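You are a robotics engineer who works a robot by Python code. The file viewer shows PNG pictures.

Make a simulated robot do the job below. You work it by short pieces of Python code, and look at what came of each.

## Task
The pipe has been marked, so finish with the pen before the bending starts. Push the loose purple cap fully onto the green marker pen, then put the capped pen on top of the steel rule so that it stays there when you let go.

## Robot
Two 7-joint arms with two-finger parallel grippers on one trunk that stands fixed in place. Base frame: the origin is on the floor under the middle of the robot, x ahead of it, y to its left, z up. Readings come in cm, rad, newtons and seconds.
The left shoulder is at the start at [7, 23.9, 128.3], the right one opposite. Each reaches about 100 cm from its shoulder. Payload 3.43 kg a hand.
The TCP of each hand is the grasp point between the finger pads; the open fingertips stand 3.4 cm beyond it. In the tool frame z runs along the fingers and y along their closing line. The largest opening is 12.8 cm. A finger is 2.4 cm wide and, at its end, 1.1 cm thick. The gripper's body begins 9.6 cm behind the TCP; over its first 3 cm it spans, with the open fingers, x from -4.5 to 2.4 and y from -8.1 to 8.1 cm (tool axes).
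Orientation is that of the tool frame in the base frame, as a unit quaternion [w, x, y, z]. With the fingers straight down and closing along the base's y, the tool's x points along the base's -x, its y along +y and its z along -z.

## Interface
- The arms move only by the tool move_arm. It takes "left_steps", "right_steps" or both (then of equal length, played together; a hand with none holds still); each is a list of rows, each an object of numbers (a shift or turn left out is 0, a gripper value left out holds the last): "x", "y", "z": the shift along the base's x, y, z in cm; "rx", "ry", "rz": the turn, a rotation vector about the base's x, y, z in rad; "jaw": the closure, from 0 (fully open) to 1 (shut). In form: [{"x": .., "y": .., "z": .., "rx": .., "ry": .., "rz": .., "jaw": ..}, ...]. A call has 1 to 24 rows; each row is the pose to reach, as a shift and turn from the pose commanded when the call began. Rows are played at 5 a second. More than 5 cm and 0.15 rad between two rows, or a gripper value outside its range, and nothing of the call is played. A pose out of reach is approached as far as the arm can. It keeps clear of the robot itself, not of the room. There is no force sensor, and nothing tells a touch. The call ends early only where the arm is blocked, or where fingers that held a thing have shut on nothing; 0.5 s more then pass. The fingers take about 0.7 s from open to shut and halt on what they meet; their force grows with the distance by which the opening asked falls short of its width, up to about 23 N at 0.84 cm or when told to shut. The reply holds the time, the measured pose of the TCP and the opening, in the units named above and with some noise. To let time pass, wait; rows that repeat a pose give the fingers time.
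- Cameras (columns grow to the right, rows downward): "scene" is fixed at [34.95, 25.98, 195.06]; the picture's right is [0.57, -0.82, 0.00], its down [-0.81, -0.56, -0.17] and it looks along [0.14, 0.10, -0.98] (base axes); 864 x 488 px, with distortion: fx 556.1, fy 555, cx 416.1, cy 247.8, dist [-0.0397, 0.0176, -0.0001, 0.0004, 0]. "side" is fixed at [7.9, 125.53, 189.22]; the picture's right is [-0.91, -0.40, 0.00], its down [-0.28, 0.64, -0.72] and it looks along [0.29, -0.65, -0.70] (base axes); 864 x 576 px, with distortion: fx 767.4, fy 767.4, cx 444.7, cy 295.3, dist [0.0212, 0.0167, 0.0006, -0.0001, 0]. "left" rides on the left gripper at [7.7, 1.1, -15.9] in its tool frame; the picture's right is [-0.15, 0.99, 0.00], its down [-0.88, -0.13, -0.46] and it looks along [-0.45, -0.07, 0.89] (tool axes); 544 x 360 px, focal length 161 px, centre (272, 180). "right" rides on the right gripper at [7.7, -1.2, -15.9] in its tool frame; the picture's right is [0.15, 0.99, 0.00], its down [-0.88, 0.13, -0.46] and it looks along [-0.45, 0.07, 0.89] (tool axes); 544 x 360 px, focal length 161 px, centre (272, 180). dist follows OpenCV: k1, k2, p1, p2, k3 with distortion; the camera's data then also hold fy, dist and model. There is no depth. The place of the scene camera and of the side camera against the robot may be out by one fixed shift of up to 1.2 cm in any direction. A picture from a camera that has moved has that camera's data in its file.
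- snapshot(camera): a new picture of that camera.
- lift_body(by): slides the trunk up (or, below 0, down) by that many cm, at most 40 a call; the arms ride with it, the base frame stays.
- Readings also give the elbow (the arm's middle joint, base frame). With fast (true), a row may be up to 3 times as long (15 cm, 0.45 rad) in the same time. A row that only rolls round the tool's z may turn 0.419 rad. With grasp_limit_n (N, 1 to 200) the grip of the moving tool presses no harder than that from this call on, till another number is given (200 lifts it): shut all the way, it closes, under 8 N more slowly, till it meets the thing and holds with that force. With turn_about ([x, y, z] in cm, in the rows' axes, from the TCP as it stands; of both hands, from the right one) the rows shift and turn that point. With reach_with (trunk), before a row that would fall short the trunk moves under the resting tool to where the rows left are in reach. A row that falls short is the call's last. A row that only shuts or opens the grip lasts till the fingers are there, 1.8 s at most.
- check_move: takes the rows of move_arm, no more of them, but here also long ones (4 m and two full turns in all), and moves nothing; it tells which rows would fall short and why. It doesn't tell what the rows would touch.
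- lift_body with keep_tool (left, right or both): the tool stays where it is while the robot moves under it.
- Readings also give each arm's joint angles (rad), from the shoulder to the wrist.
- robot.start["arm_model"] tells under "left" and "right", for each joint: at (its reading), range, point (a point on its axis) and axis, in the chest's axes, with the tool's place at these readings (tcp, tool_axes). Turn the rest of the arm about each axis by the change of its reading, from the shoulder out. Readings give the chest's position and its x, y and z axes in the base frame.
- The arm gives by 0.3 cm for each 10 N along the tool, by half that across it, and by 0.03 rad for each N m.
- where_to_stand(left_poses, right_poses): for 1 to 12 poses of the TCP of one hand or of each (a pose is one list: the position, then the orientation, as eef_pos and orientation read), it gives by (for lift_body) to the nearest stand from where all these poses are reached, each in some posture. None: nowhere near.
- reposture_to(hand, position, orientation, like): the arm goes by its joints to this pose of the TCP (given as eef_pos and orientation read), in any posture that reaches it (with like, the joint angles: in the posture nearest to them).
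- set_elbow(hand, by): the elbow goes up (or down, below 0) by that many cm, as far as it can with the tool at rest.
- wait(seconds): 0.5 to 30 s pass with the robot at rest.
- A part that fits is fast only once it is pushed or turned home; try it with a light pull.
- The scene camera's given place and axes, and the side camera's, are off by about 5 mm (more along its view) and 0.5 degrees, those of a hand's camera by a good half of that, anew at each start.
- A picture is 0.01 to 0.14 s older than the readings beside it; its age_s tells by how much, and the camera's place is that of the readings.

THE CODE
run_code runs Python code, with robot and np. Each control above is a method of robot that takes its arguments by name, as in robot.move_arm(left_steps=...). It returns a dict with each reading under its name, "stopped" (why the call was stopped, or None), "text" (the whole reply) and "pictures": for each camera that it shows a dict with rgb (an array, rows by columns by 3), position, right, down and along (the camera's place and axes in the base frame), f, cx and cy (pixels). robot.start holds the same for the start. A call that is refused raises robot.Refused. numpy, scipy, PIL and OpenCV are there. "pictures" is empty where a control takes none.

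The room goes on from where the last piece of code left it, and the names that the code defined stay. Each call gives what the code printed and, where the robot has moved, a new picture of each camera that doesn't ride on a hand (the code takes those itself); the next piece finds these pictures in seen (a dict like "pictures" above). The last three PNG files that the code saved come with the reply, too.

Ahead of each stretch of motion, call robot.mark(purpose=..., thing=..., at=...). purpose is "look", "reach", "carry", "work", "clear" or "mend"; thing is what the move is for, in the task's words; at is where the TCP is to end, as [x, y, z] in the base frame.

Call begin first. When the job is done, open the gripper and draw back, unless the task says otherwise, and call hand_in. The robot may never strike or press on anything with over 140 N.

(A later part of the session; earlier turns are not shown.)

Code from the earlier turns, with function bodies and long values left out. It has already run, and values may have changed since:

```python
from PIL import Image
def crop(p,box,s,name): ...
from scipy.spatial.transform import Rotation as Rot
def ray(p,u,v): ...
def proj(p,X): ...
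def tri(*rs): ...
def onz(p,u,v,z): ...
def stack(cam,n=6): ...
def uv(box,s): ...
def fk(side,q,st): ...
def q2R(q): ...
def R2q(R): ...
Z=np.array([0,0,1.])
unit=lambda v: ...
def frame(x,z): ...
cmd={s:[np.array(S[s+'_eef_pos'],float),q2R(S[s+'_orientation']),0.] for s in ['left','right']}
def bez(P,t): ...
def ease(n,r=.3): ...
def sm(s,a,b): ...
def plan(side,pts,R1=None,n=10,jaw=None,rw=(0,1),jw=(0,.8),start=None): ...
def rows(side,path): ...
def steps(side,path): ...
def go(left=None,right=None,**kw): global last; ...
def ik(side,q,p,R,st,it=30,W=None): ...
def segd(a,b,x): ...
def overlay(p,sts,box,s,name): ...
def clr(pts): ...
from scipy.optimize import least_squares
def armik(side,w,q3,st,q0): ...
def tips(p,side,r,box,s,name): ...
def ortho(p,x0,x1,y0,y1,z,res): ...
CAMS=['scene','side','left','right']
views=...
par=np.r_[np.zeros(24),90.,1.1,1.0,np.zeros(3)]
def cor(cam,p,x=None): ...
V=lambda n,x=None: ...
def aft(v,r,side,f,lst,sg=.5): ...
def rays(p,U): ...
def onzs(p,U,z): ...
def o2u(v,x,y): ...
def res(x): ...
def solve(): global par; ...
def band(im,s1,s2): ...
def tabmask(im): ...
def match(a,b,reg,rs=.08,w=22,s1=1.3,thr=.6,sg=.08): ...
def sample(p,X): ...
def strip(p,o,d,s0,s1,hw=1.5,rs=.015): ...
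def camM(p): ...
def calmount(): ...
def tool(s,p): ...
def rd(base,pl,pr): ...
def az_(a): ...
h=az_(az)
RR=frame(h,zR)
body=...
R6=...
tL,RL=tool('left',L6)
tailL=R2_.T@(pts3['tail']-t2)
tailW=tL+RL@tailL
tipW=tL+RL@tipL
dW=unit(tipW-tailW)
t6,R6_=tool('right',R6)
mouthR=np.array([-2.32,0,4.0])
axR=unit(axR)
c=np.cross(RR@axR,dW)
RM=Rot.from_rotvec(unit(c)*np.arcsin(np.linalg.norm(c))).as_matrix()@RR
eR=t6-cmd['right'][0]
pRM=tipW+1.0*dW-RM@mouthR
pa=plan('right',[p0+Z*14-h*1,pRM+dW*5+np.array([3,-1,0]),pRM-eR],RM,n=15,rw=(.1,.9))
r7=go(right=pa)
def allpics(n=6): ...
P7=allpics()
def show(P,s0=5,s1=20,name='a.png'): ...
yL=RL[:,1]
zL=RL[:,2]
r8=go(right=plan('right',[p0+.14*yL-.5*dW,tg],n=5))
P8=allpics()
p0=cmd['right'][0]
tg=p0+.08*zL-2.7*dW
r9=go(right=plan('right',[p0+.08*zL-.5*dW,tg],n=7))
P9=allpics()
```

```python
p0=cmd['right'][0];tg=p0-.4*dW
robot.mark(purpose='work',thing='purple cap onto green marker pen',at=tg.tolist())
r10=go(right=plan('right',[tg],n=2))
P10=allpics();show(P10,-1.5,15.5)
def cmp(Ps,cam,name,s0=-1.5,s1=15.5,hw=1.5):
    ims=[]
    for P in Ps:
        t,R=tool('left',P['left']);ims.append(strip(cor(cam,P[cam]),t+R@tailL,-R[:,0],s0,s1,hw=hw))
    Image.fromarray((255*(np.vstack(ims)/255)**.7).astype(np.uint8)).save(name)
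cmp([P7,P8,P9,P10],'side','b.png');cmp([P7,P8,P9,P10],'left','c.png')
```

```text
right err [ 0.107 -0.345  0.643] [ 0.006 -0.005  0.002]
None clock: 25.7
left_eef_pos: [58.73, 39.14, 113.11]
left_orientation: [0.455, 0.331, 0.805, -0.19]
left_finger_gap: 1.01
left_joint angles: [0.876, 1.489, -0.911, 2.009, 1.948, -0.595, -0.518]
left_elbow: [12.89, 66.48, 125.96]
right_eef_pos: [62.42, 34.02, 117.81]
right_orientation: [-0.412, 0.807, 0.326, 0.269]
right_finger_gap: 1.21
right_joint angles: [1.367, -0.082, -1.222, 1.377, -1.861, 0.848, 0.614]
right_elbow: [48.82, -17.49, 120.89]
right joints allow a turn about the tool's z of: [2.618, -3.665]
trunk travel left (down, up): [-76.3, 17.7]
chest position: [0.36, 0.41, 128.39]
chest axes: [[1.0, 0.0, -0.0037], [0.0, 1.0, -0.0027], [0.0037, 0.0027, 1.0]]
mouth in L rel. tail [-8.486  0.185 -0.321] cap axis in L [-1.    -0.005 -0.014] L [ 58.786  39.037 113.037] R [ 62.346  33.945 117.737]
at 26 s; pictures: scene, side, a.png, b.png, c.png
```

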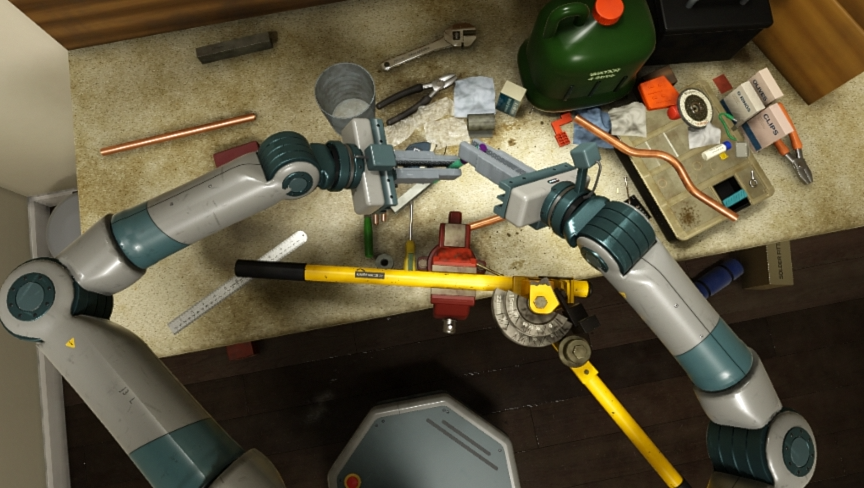

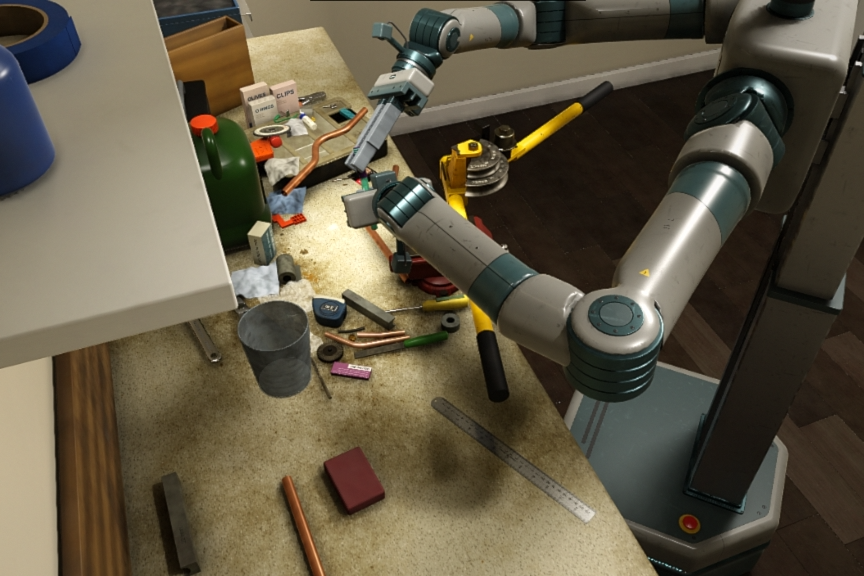

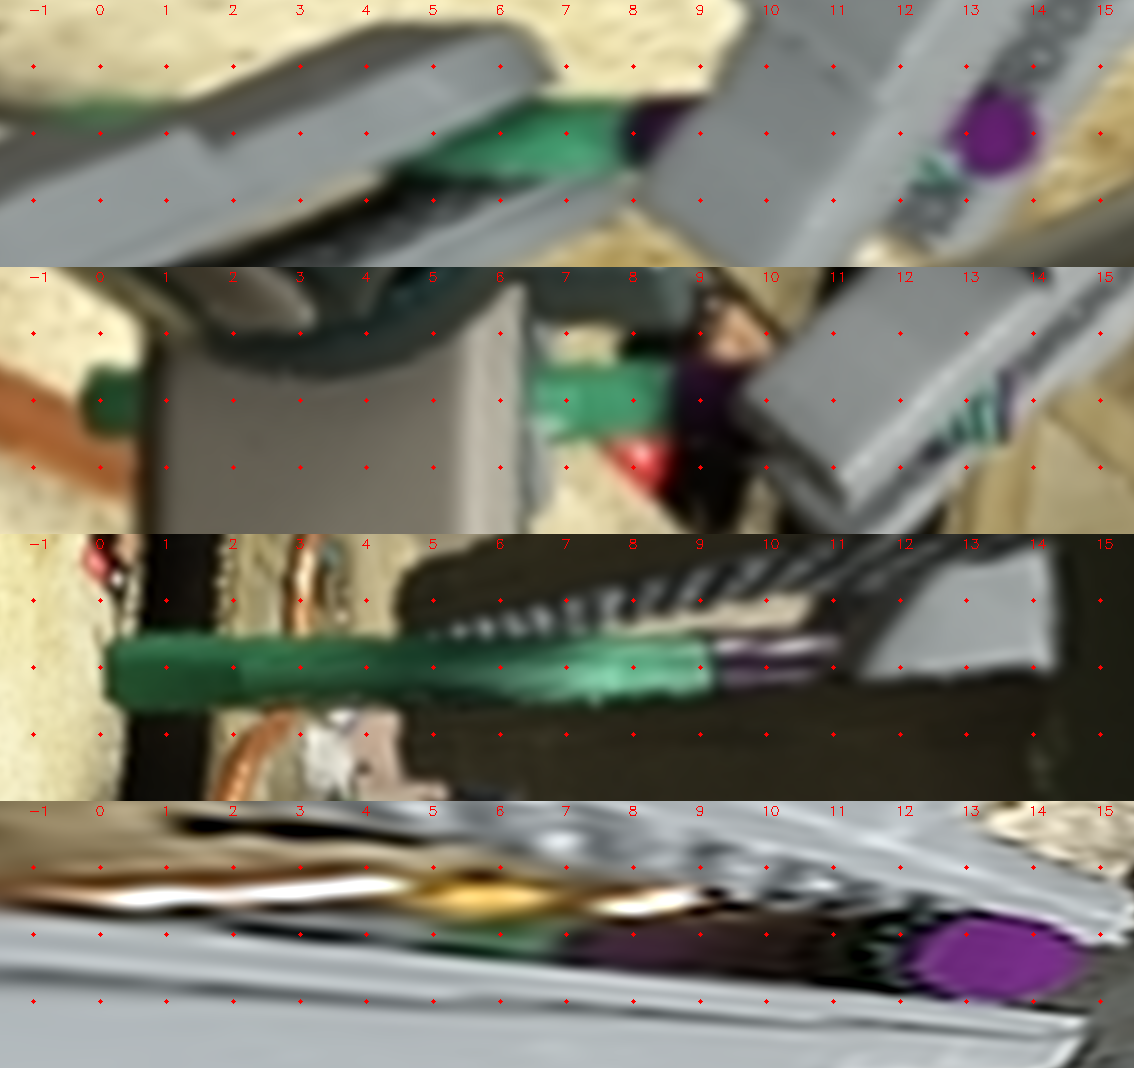

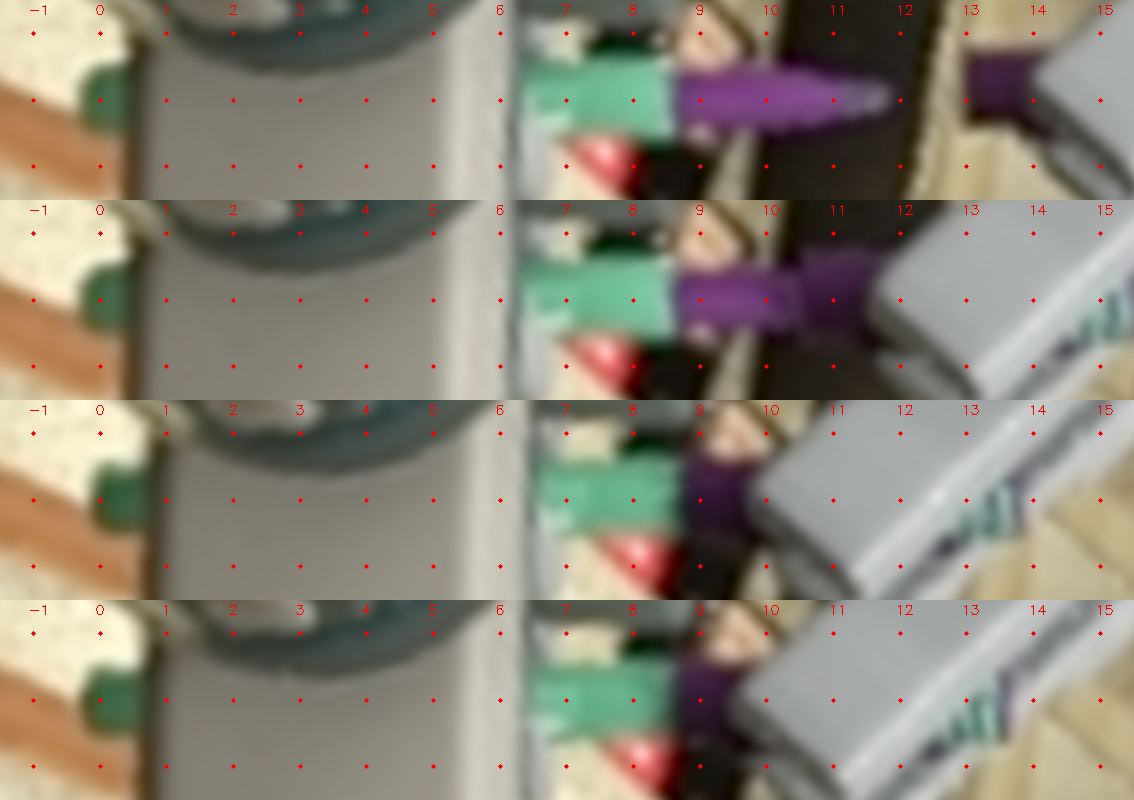

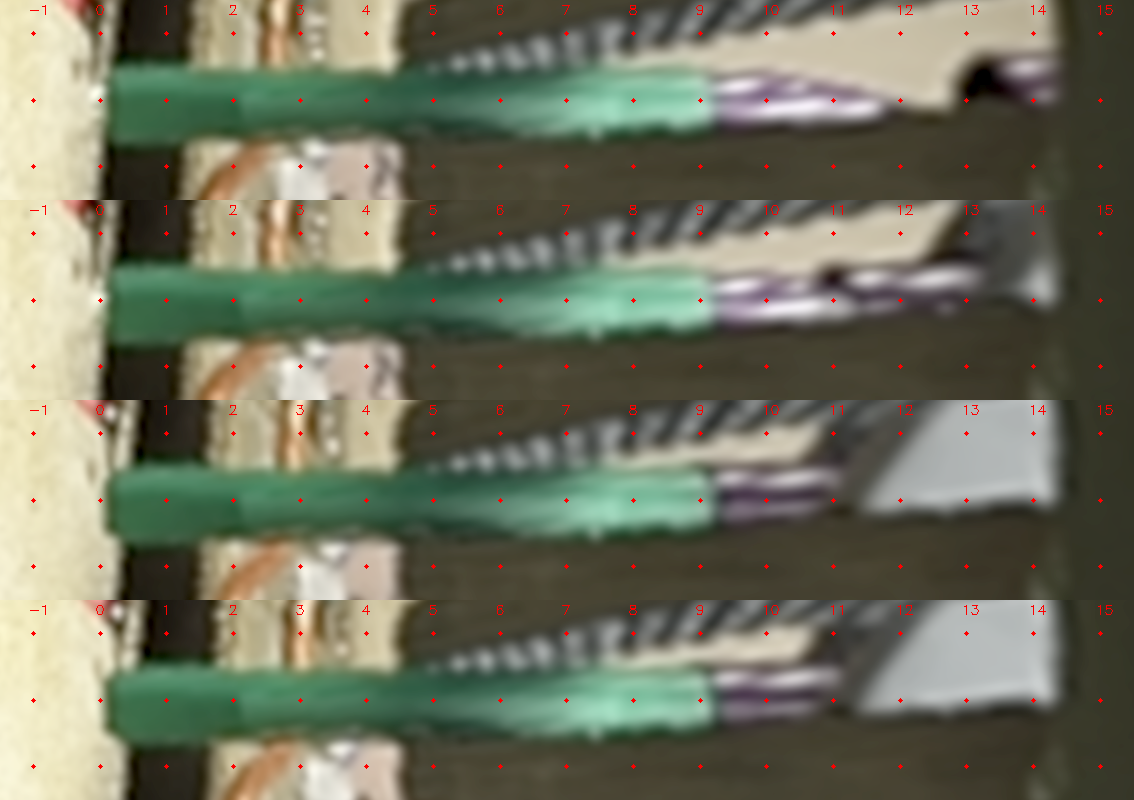

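```python
def rel(r):
    RL_=q2R(r['left_orientation']);RR_=q2R(r['right_orientation'])
    return RL_.T@(np.array(r['right_eef_pos'])+RR_@mouthR-np.array(r['left_eef_pos']))-tailL,(np.array(r['left_eef_pos'])-r8['left_eef_pos'])@dW
p0=cmd['right'][0];tg=p0+1.5*dW
robot.mark(purpose='work',thing='purple cap (light pull to check the fit)',at=tg.tolist())
r11=go(right=plan('right',[tg],n=4))
P11=allpics()
for r in [r7,r8,r9,r10,r11]:print(rel(r))
cmp([P8,P10,P11],'side','b.png');cmp([P8,P10,P11],'left','c.png')
```

```text
right err [-0.332 -0.082 -0.005] [-0.003 -0.003  0.004]
None clock: 27.2
left_eef_pos: [59.11, 38.79, 113.59]
left_orientation: [0.461, 0.33, 0.801, -0.192]
left_finger_gap: 1.01
left_joint angles: [0.88, 1.485, -0.906, 2.011, 1.955, -0.586, -0.52]
left_elbow: [12.96, 66.41, 126.09]
right_eef_pos: [62.52, 33.76, 118.46]
right_orientation: [-0.409, 0.809, 0.328, 0.266]
right_finger_gap: 1.21
right_joint angles: [1.381, -0.084, -1.216, 1.368, -1.84, 0.864, 0.602]
right_elbow: [48.95, -17.29, 121.38]
right joints allow a turn about the tool's z of: [2.618, -3.665]
trunk travel left (down, up): [-76.3, 17.7]
chest position: [0.36, 0.41, 128.39]
chest axes: [[1.0, 0.0, -0.0036], [0.0, 1.0, -0.0026], [0.0036, 0.0026, 1.0]]
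(array([-12.893,   0.099,  -0.232]), np.float64(0.012145808707433613))
(array([-10.437,   0.09 ,  -0.316]), np.float64(0.0))
(array([-8.604,  0.07 , -0.226]), np.float64(-0.42405256750504516))
(array([-8.544,  0.267, -0.217]), np.float64(-0.516975625112352))
(array([-8.505,  0.098, -0.462]), np.float64(0.1570337922846803))
at 27 s; pictures: scene, side, b.png, c.png
```

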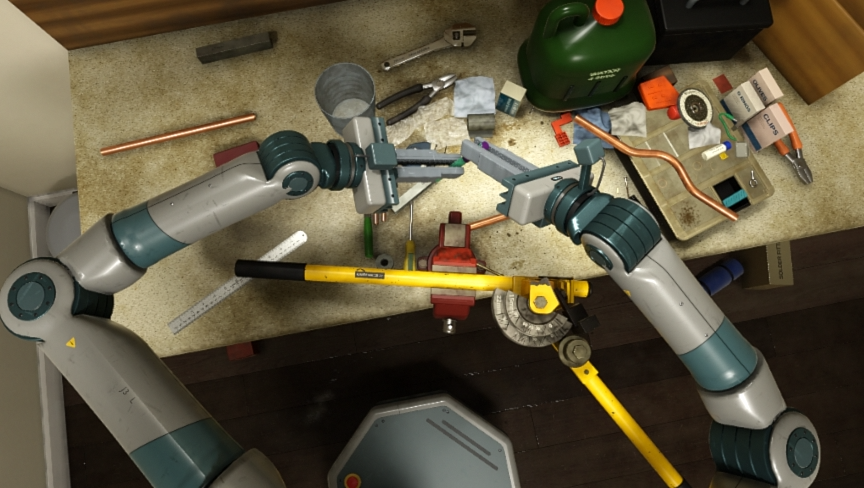

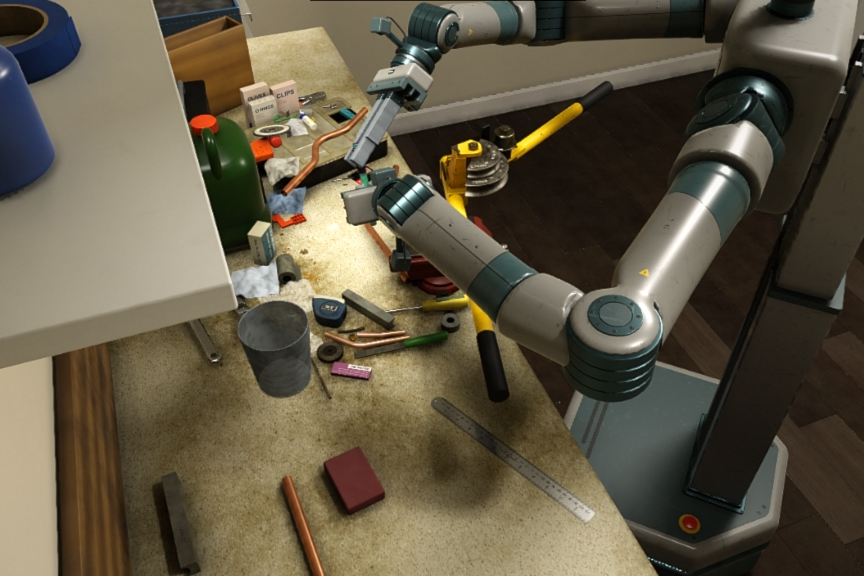

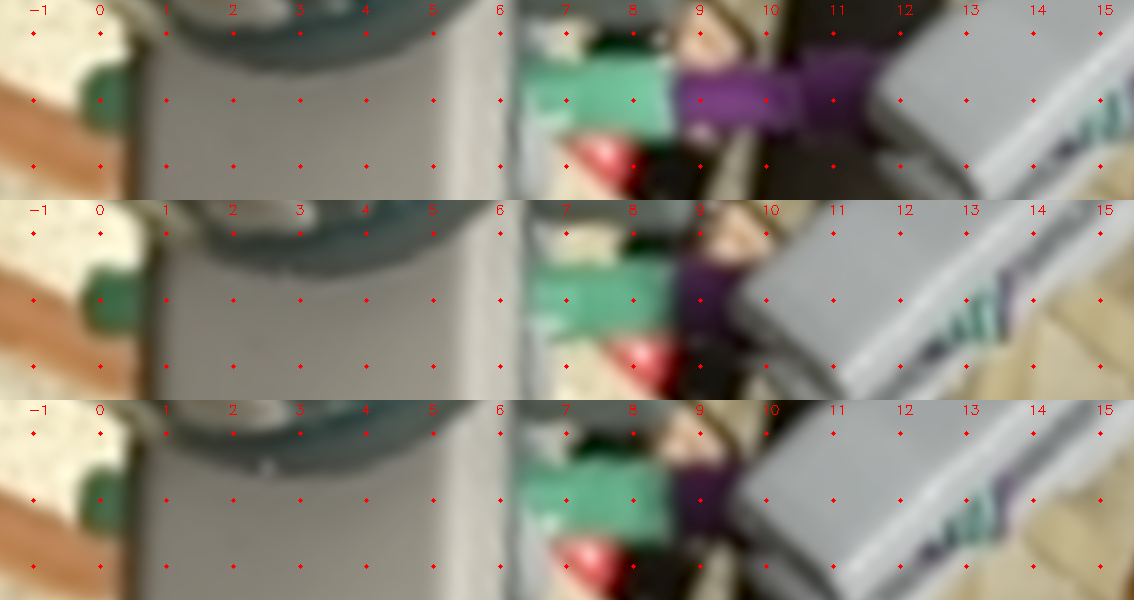

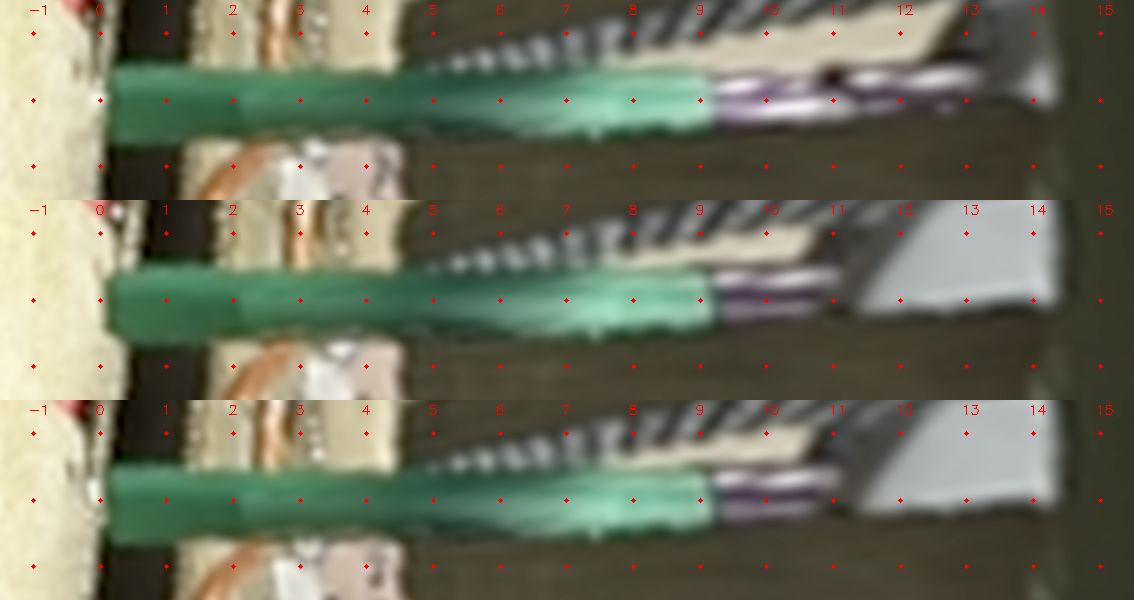

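```python
p0,R0,_=cmd['right'];j1=1-3.6/12.8
park=p0-R0[:,2]*15+Z*1
pa=[(p0,R0,j1)]+plan('right',[p0-R0[:,2]*6,park],n=7,jaw=0.4,jw=(.25,1),start=(p0,R0,j1))
print(park,steps('right',pa))
robot.mark(purpose='clear',thing='purple cap',at=park.tolist())
r12=go(right=pa)
P12=allpics();show(P12,-1.5,15.5)
os_=[ortho(p,5,45,50,72,89.8,.045) for p in [V('sc3'),V('sd3'),V('l0')]]
Image.fromarray(np.vstack(os_)).save('b.png')
```

```text
[ 60.389  21.285 127.293] (np.float64(3.1734458664133336), 0.0)
right err [-0.189 -0.055 -0.083] [-0.003 -0.004 -0.003]
None clock: 29.7
left_eef_pos: [58.83, 38.89, 113.54]
left_orientation: [0.461, 0.329, 0.802, -0.191]
left_finger_gap: 1.01
left_joint angles: [0.874, 1.489, -0.908, 2.009, 1.962, -0.585, -0.529]
left_elbow: [13.11, 66.29, 125.93]
right_eef_pos: [60.2, 21.23, 127.21]
right_orientation: [-0.408, 0.81, 0.325, 0.268]
right_finger_gap: 7.71
right_joint angles: [1.464, 0.18, -1.105, 1.695, -1.737, 1.007, 0.721]
right_elbow: [49.57, -28.86, 125.61]
right joints allow a turn about the tool's z of: [2.618, -3.665]
trunk travel left (down, up): [-76.3, 17.7]
chest position: [0.36, 0.35, 128.39]
chest axes: [[1.0, 0.0, -0.0037], [0.0, 1.0, -0.0021], [0.0037, 0.0021, 1.0]]
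mouth in L rel. tail [-20.042 -10.44    1.735] cap axis in L [-1.    -0.001 -0.005] L [ 58.908  38.987 113.525] R [ 60.376  21.088 127.318]
at 30 s; pictures: scene, side, a.png, b.png
```

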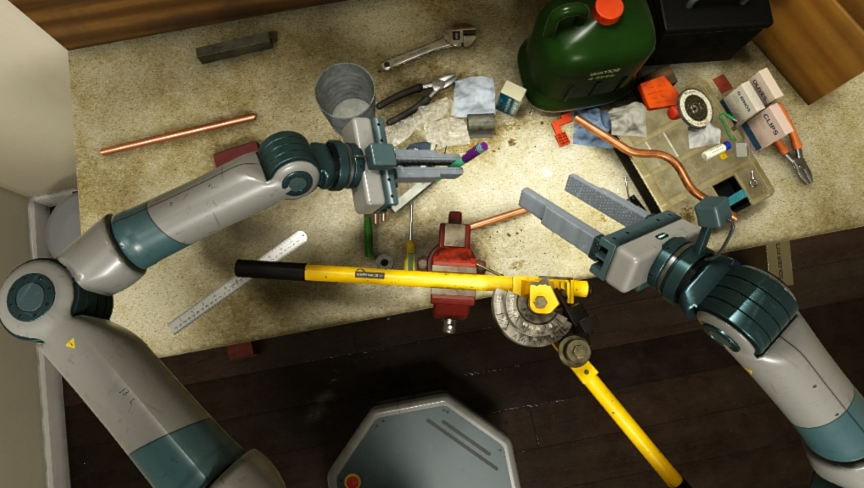

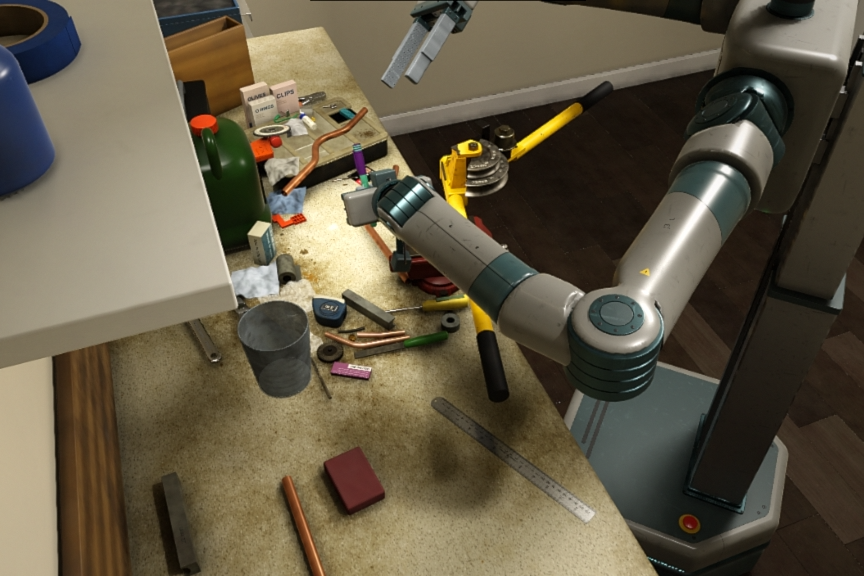

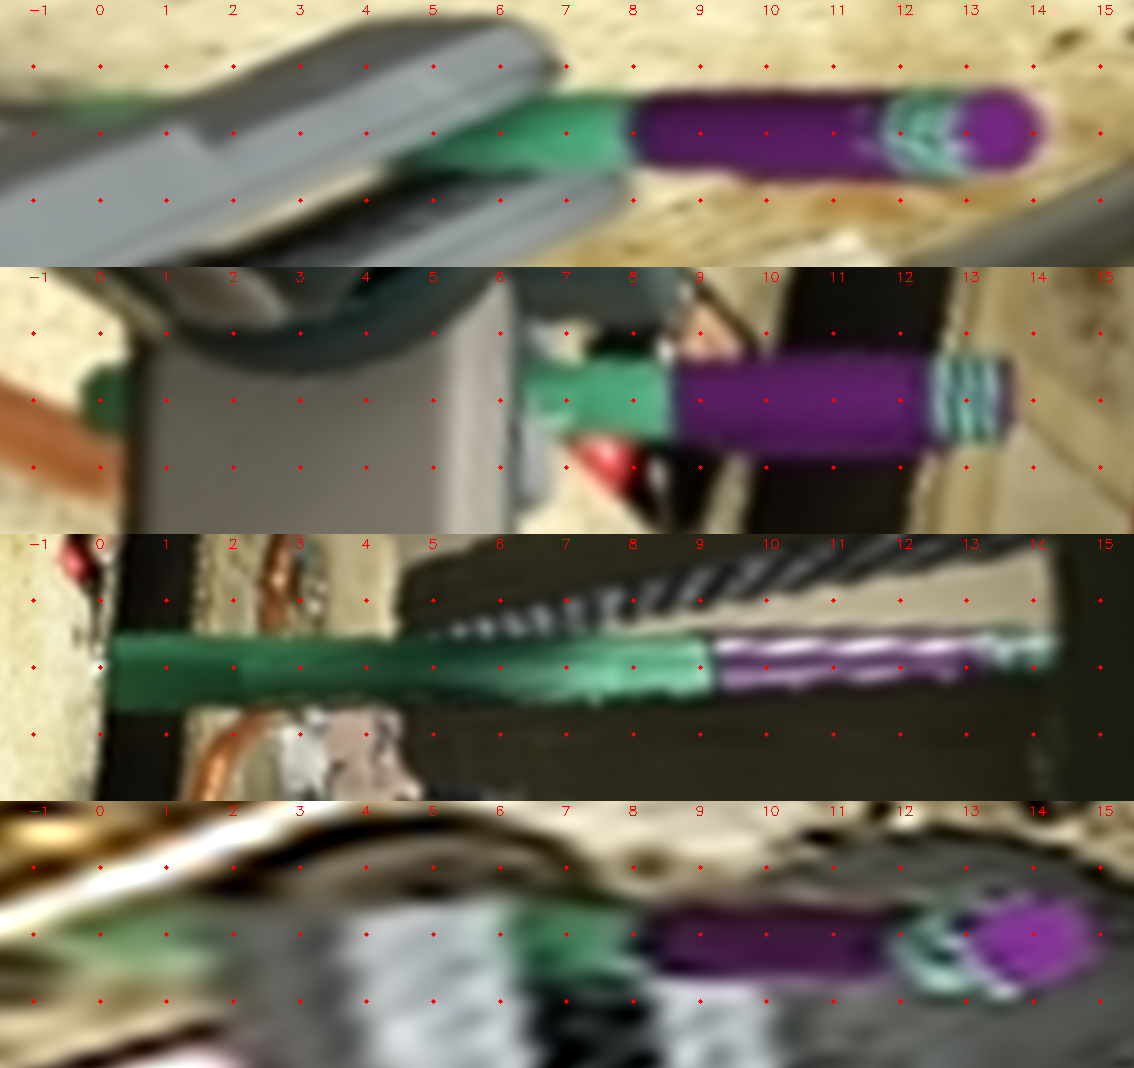

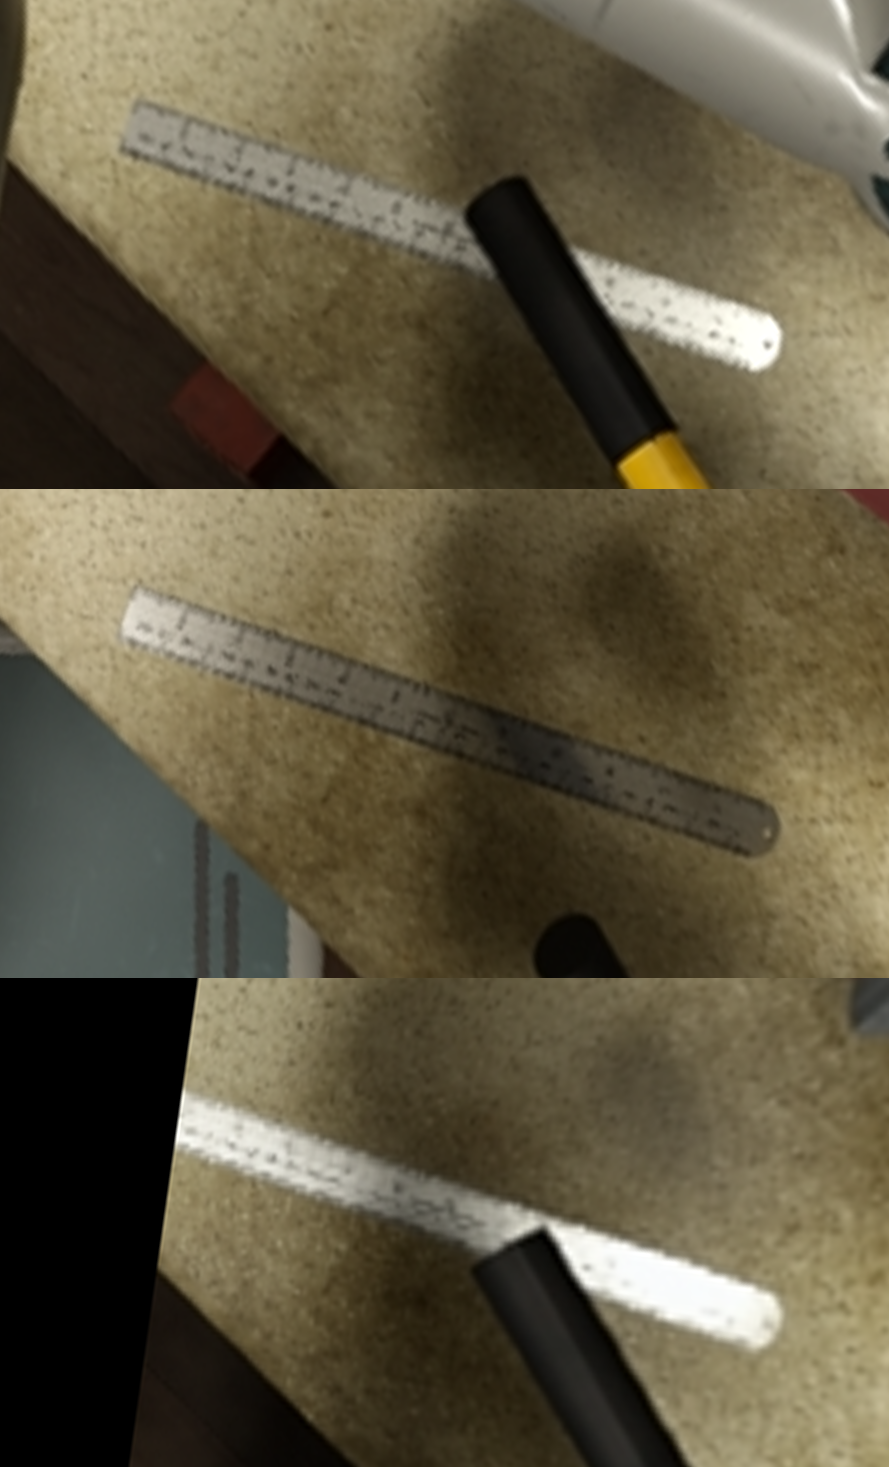

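```python
rule0=np.array([10.85,66.29,0]);ru=unit([28.65,-9.77,0]);rn=np.cross(Z,ru)
hE,e=tri(ray(V('sc0'),236,268),ray(V('sd0'),499,396));print(hE,e)
hS=np.array([58.3,8.2,102])
RLP=frame(-ru,-Z);print(RLP[:,1],rn)
place=rule0+8.3*ru-.2*rn+Z*93.4
hv=place+Z*2.2
pa=plan('left',[[22,62,119],[15,69,112],hv],RLP,n=19,rw=(0,.7))
print(place,steps('left',pa),robot.check_move(left_steps=rows('left',pa+[(place,RLP,None)]))['text'])
q=r12['left_joint angles']
pen=np.array([[x,0,2.93] for x in np.linspace(-8.2,5.8,15)]);bodyL=np.array([[x,y,-9.6] for x in (-4.5,2.4) for y in (-8,-4,0,4,8)]+[[9.5,1.2,-15]])
for a,b,_ in pa:
    q,e=ik('left',q,a,b,r12);P_=fk('left',q,r12)[2]
    print(a,q,P_[3],'pen %.1f body %.1f'%(min(segd(hE,hS,x) for x in a+pen@b.T)-2.2,min(segd(hE,hS,x) for x in a+bodyL@b.T)-1.5))
```

```text
[ 27.899  59.467 100.41 ] [np.float64(0.04154226617082417), np.float64(0.041542266170835715)]
[ 0.323  0.946 -0.   ] [ 0.323  0.946 -0.   ]
[18.641 63.422 93.4  ] (np.float64(4.728099334364093), 0.12179522607065439) every row is in reach
[ 58.634  39.233 113.472] [ 0.873  1.486 -0.908  1.993  1.969 -0.594 -0.541] [ 12.979  66.488 125.973] pen 14.8 body 14.8
[ 57.583  39.887 113.627] [ 0.877  1.515 -0.909  2.012  1.959 -0.614 -0.51 ] [ 12.023  66.653 126.802] pen 14.2 body 15.1
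[ 55.833  40.98  113.874] [ 0.883  1.563 -0.908  2.041  1.949 -0.649 -0.464] [ 10.447  66.841 128.14 ] pen 13.3 body 15.6
[ 53.385  42.515 114.197] [ 0.889  1.628 -0.903  2.075  1.944 -0.701 -0.414] [  8.282  66.938 129.935] pen 12.1 body 16.4
[ 50.241  44.5   114.566] [ 0.893  1.709 -0.895  2.11   1.951 -0.771 -0.368] [  5.585  66.804 132.134] pen 10.7 body 17.3
[ 46.434  46.923 114.933] [ 0.894  1.802 -0.886  2.141  1.969 -0.857 -0.335] [  2.485  66.297 134.656] pen 9.3 body 18.8
[ 42.462  49.475 115.198] [ 0.888  1.896 -0.881  2.161  1.99  -0.943 -0.32 ] [ -0.507  65.425 137.154] pen 8.3 body 20.0
[ 38.497  52.047 115.311] [ 0.878  1.984 -0.885  2.171  2.007 -1.022 -0.318] [ -3.188  64.272 139.527] pen 7.8 body 20.9
[ 34.544  54.638 115.218] [ 0.862  2.066 -0.901  2.175  2.011 -1.091 -0.327] [ -5.489  62.926 141.762] pen 7.8 body 21.4
[ 30.615  57.239 114.833] [ 0.841  2.14  -0.931  2.174  1.998 -1.145 -0.339] [ -7.331  61.511 143.814] pen 8.2 body 21.7
[ 26.744  59.819 114.007] [ 0.815  2.202 -0.978  2.172  1.964 -1.182 -0.349] [ -8.613  60.2   145.606] pen 8.5 body 21.8
[ 23.035  62.289 112.452] [ 0.781  2.244 -1.044  2.17   1.902 -1.194 -0.344] [ -9.145  59.262 147.007] pen 7.1 body 20.3
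[ 19.858  64.331 109.661] [ 0.815  2.273 -1.187  2.16   1.85  -1.133 -0.41 ] [-10.656  58.693 146.707] pen 4.5 body 18.0
[ 18.105  65.222 105.645] [ 0.836  2.258 -1.324  2.157  1.777 -1.043 -0.427] [-10.86   59.147 145.61 ] pen 2.2 body 14.8
[ 17.79   65.019 101.949] [ 0.834  2.216 -1.414  2.163  1.698 -0.965 -0.386] [ -9.883  60.193 144.381] pen 1.8 body 11.7
[18.012 64.46  99.115] [ 0.827  2.171 -1.47   2.169  1.627 -0.909 -0.328] [ -8.667  61.207 143.243] pen 3.1 body 9.1
[18.325 63.918 97.143] [ 0.821  2.134 -1.505  2.173  1.573 -0.875 -0.278] [ -7.644  61.972 142.317] pen 4.5 body 7.3
[18.558 63.55  95.981] [ 0.817  2.111 -1.525  2.175  1.539 -0.856 -0.244] [ -6.989  62.432 141.712] pen 5.5 body 6.2
[18.641 63.422 95.6  ] [ 0.816  2.103 -1.531  2.175  1.528 -0.851 -0.233] [ -6.767  62.584 141.502] pen 5.8 body 5.9
at 30 s; pictures: scene, side
```

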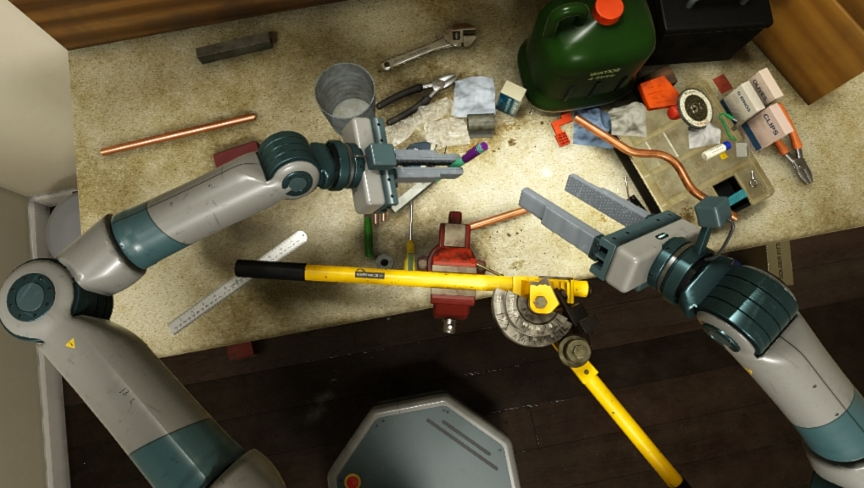

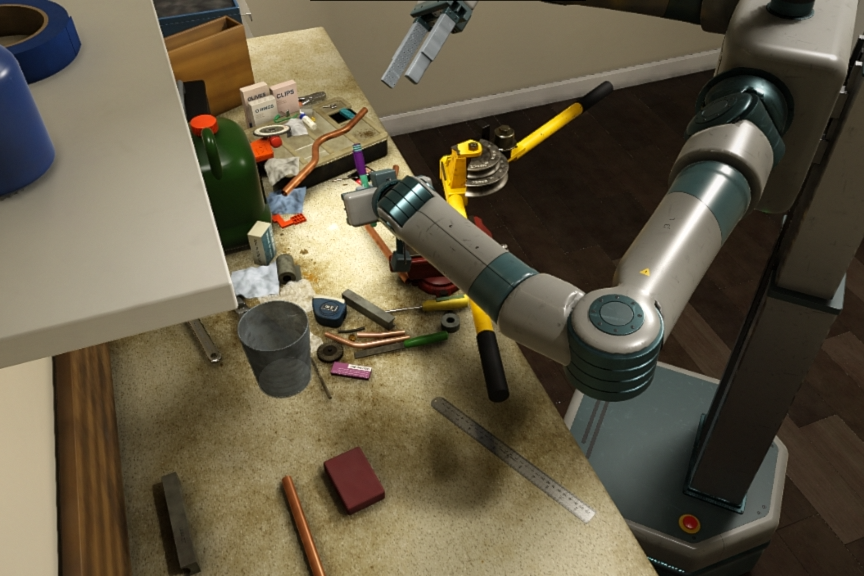

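```python
hv=place+Z*2.0
pa=plan('left',[[23,62,118],[14,72.5,110],hv],RLP,n=20,rw=(0,.85))
print(steps('left',pa),min(min(segd(hE,hS,x) for x in a+pen@b.T)-2.2 for a,b,_ in pa))
ck=robot.check_move(left_steps=rows('left',pa))['text'];print(ck)
if 'every row' in ck:
    robot.mark(purpose='carry',thing='capped pen onto the steel rule',at=place.tolist())
    r13=go(left=pa)
    P13=allpics();show(P13,-3,16)
    crop(P13['left'],(190,60,350,230),6,'b.png');crop(P13['side'],(470,400,630,550),7,'c.png')
```

```text
(np.float64(4.531701257142442), 0.09528685333762968) 2.991435192725211
every row is in reach
left err [-0.061 -0.052  0.28 ] [-0.002 -0.002  0.001]
None clock: 34.2
left_eef_pos: [18.58, 63.37, 95.68]
left_orientation: [0.001, 0.163, 0.987, -0.001]
left_finger_gap: 1.01
left_joint angles: [0.695, 2.124, -1.482, 2.189, 1.546, -0.766, -0.23]
left_elbow: [-5.49, 61.89, 143.63]
right_eef_pos: [60.18, 21.27, 127.18]
right_orientation: [-0.408, 0.81, 0.325, 0.268]
right_finger_gap: 7.71
right_joint angles: [1.464, 0.178, -1.107, 1.691, -1.735, 1.007, 0.717]
right_elbow: [49.79, -28.69, 125.25]
left joints allow a turn about the tool's z of: [2.793, -3.142]
trunk travel left (down, up): [-76.3, 17.7]
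chest position: [0.33, 0.29, 128.39]
chest axes: [[1.0, 0.0, -0.0026], [0.0, 1.0, -0.0023], [0.0026, 0.0023, 1.0]]
mouth in L rel. tail [-57.477 -24.389 -30.617] cap axis in L [-0.451 -0.216 -0.866] L [18.432 63.403 95.695] R [ 60.344  21.125 127.286]
at 34 s; pictures: scene, side, a.png, b.png, c.png
```

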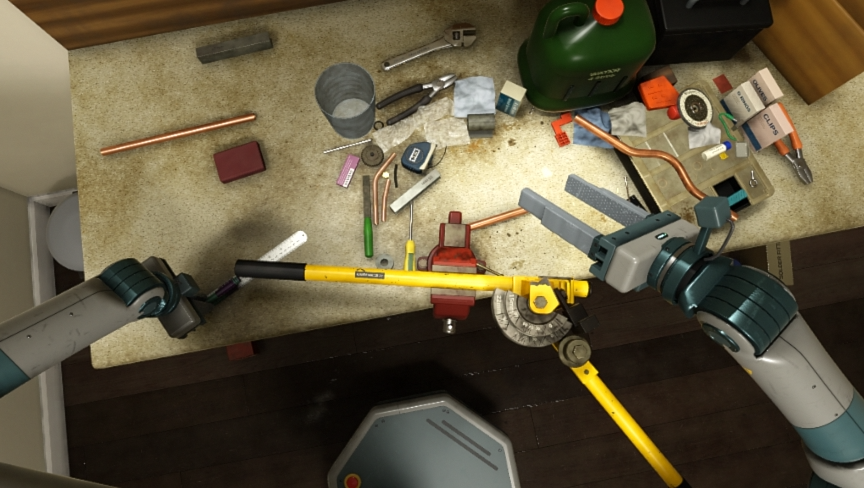

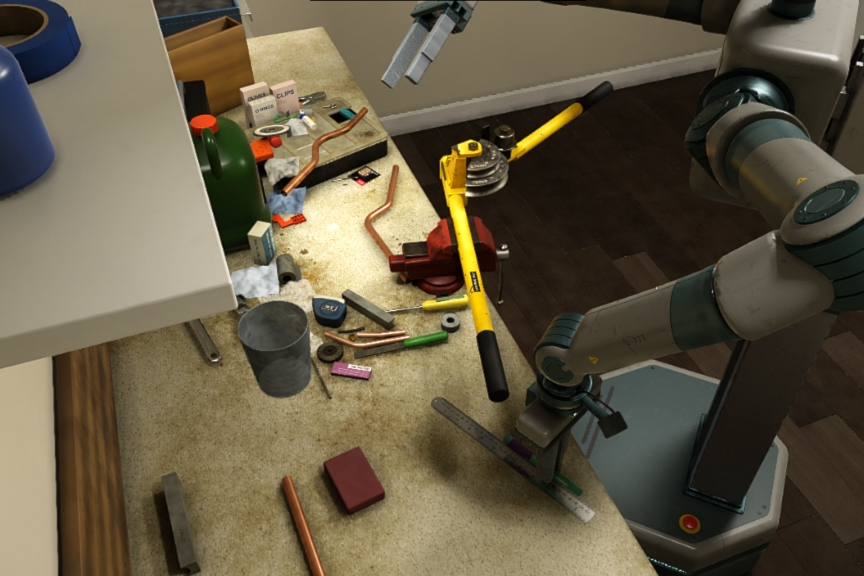

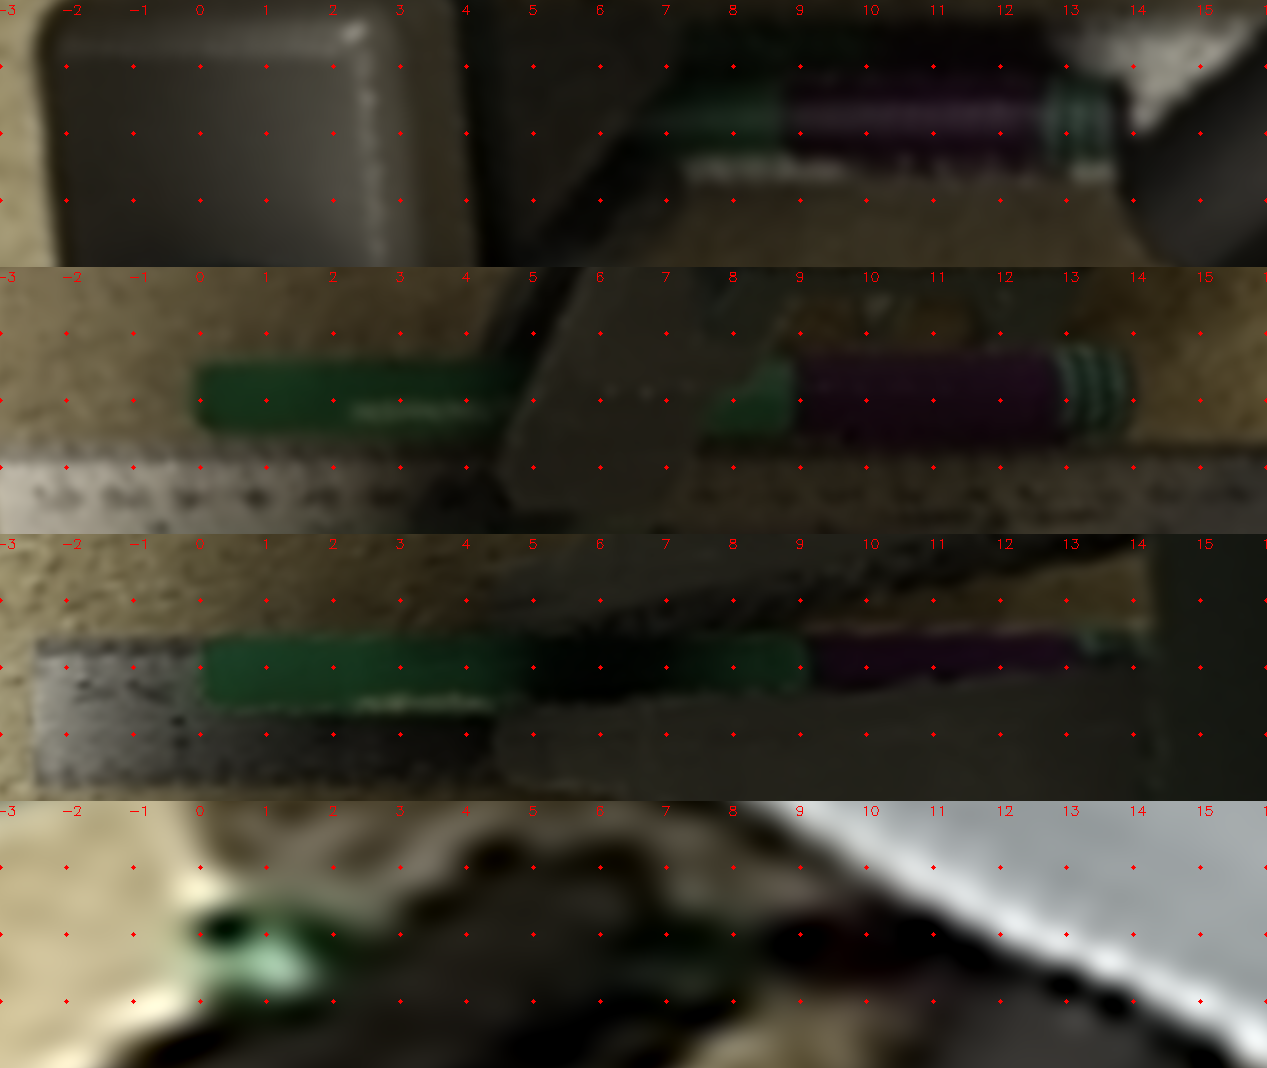

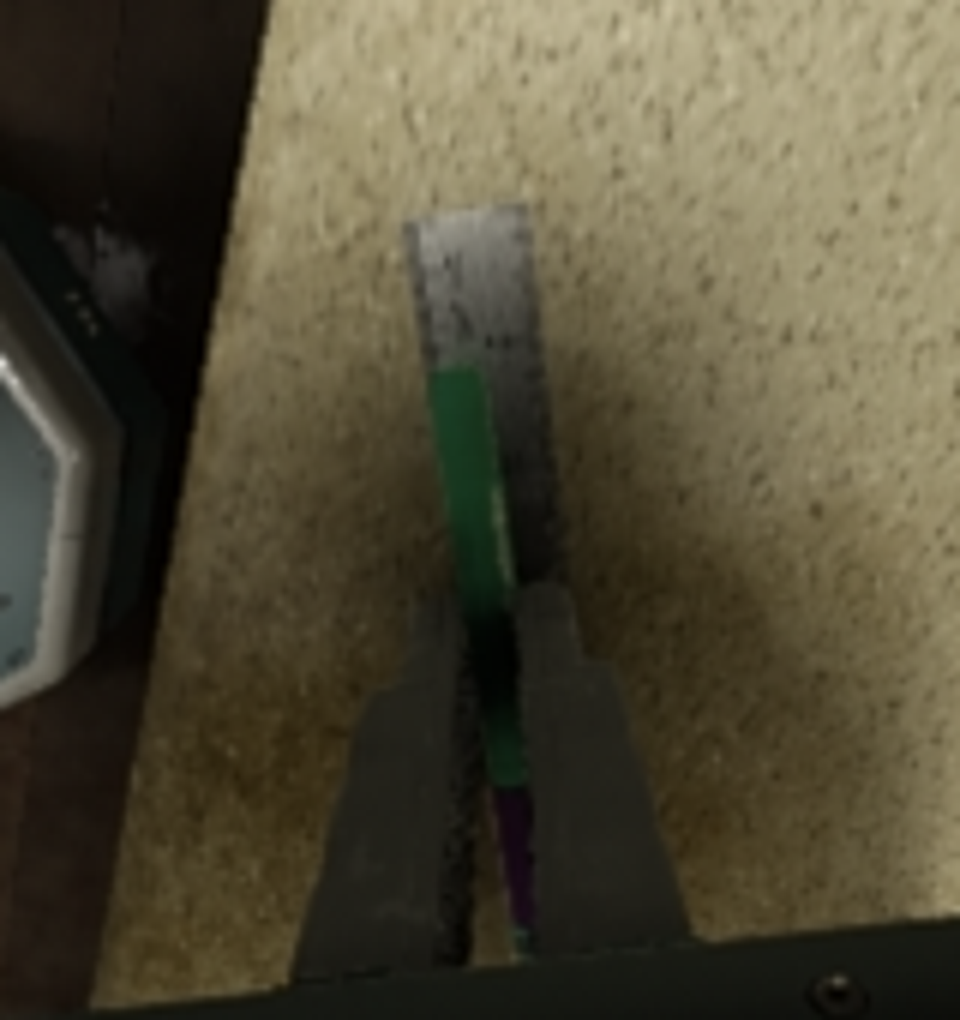

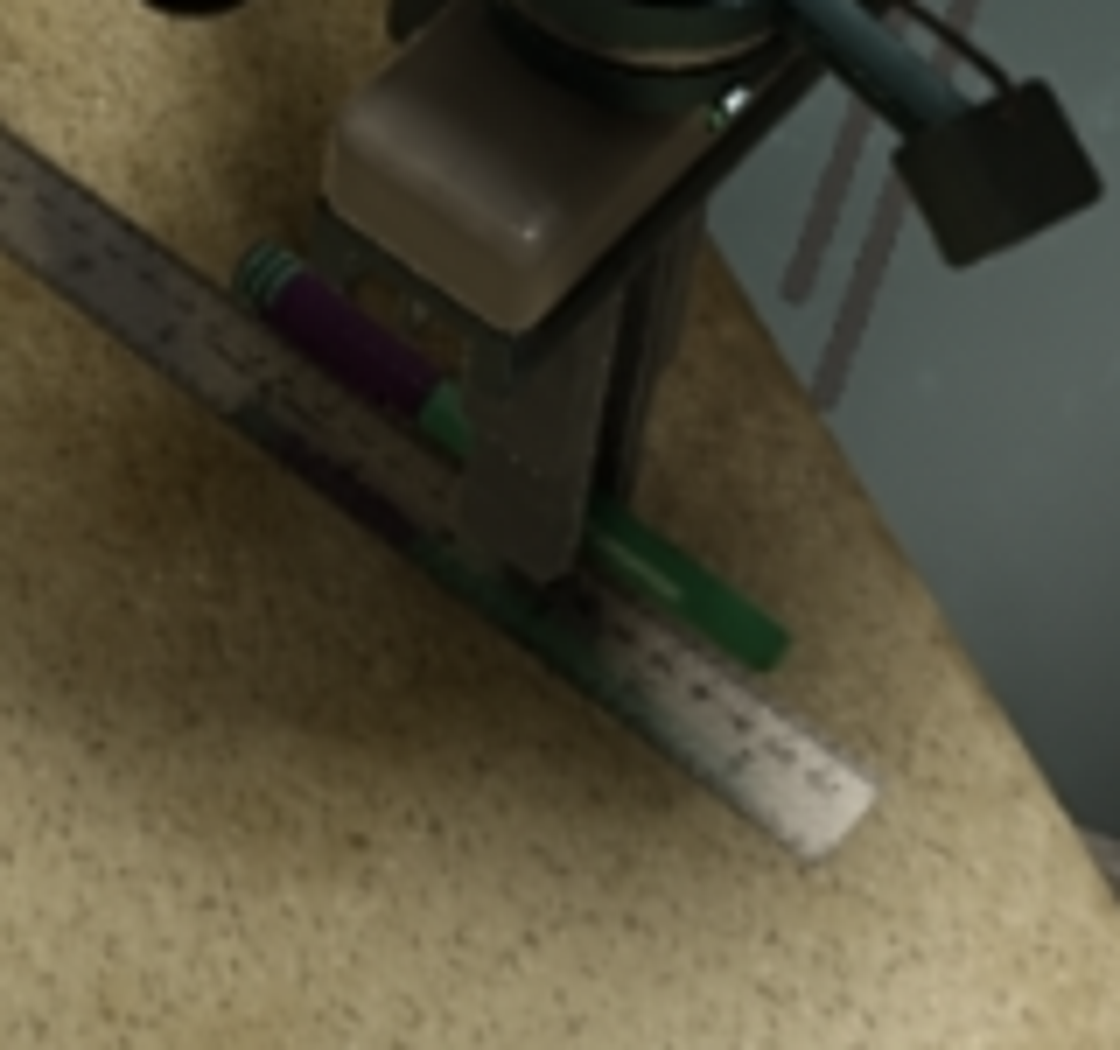

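```python
t13,R13=tool('left',P13['left']);o=t13+R13@tailL;d=-R13[:,0]
ps=cor('side',P13['side']);pc=cor('scene',P13['scene'])
om=o.copy();zt=par[24]+.1;om[2]=2*zt-o[2];dm=d*[1,1,-1]
ims=[strip(ps,o,d,-2,15.5),strip(ps,om,dm,-2,15.5),strip(pc,o,d,-2,15.5)]
Image.fromarray((255*np.clip(np.vstack(ims)/110,0,1)**.8).astype(np.uint8)).save('a.png')
print(o,d,zt)
for p in (ps,pc):print(R13.T@unit(np.cross(d,o+7*d-p['position'])))
views['l13']=('left',P13['left'])
m=match('sd3','l13',(0,45,50,95),rs=.06,thr=.5)
a,b,ua,ub,_=m[0];Xa=onzs(V(a),ua,par[24])
pl=V('l13');K=np.array([[161,0,272],[0,161,180],[0,0,1.]])
def pnp(pl,Xa,ub):
    def f(x):
        q=dict(pl);q['position']=pl['position']+x[:3];Rr=Rot.from_rotvec(x[3:]).as_matrix()
        for k in ['right','down','along']:q[k]=Rr@pl[k]
        return (proj(q,Xa)-np.array(ub)).ravel()
    r=least_squares(f,np.zeros(6),loss='soft_l1',f_scale=.2);return r.x,np.std(r.fun),pl['position'][2]+r.x[2]-par[24]
print(pnp(pl,Xa,ub))
m=match('sd3','l2',(45,100,10,70),rs=.06,thr=.5)+match('sc3','l2',(45,100,10,70),rs=.06,thr=.5)
print(pnp(V('l2'),np.vstack([onzs(V(k[0]),k[2],par[24]) for k in m]),np.vstack([k[3] for k in m])))
```

```text
[13.    65.241 92.747] [ 0.947 -0.321  0.003] 89.77393312376843
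[-0.     0.865  0.502]
[ 0.     0.959 -0.285]
sd3 l13 168 [0.173 0.237] [0.036 0.026]
(array([-0.094, -0.202, -0.035, -0.001,  0.002, -0.   ]), np.float64(0.061201432583418015), np.float64(22.018776868088167))
sd3 l2 25 [0.007 0.016] [0.04  0.061]
sc3 l2 115 [-0.007 -0.002] [0.069 0.059]
(array([-0.071,  0.002,  0.012, -0.   , -0.003,  0.001]), np.float64(0.512087795595315), np.float64(19.68730391185538))
at 34 s; pictures: a.png
```

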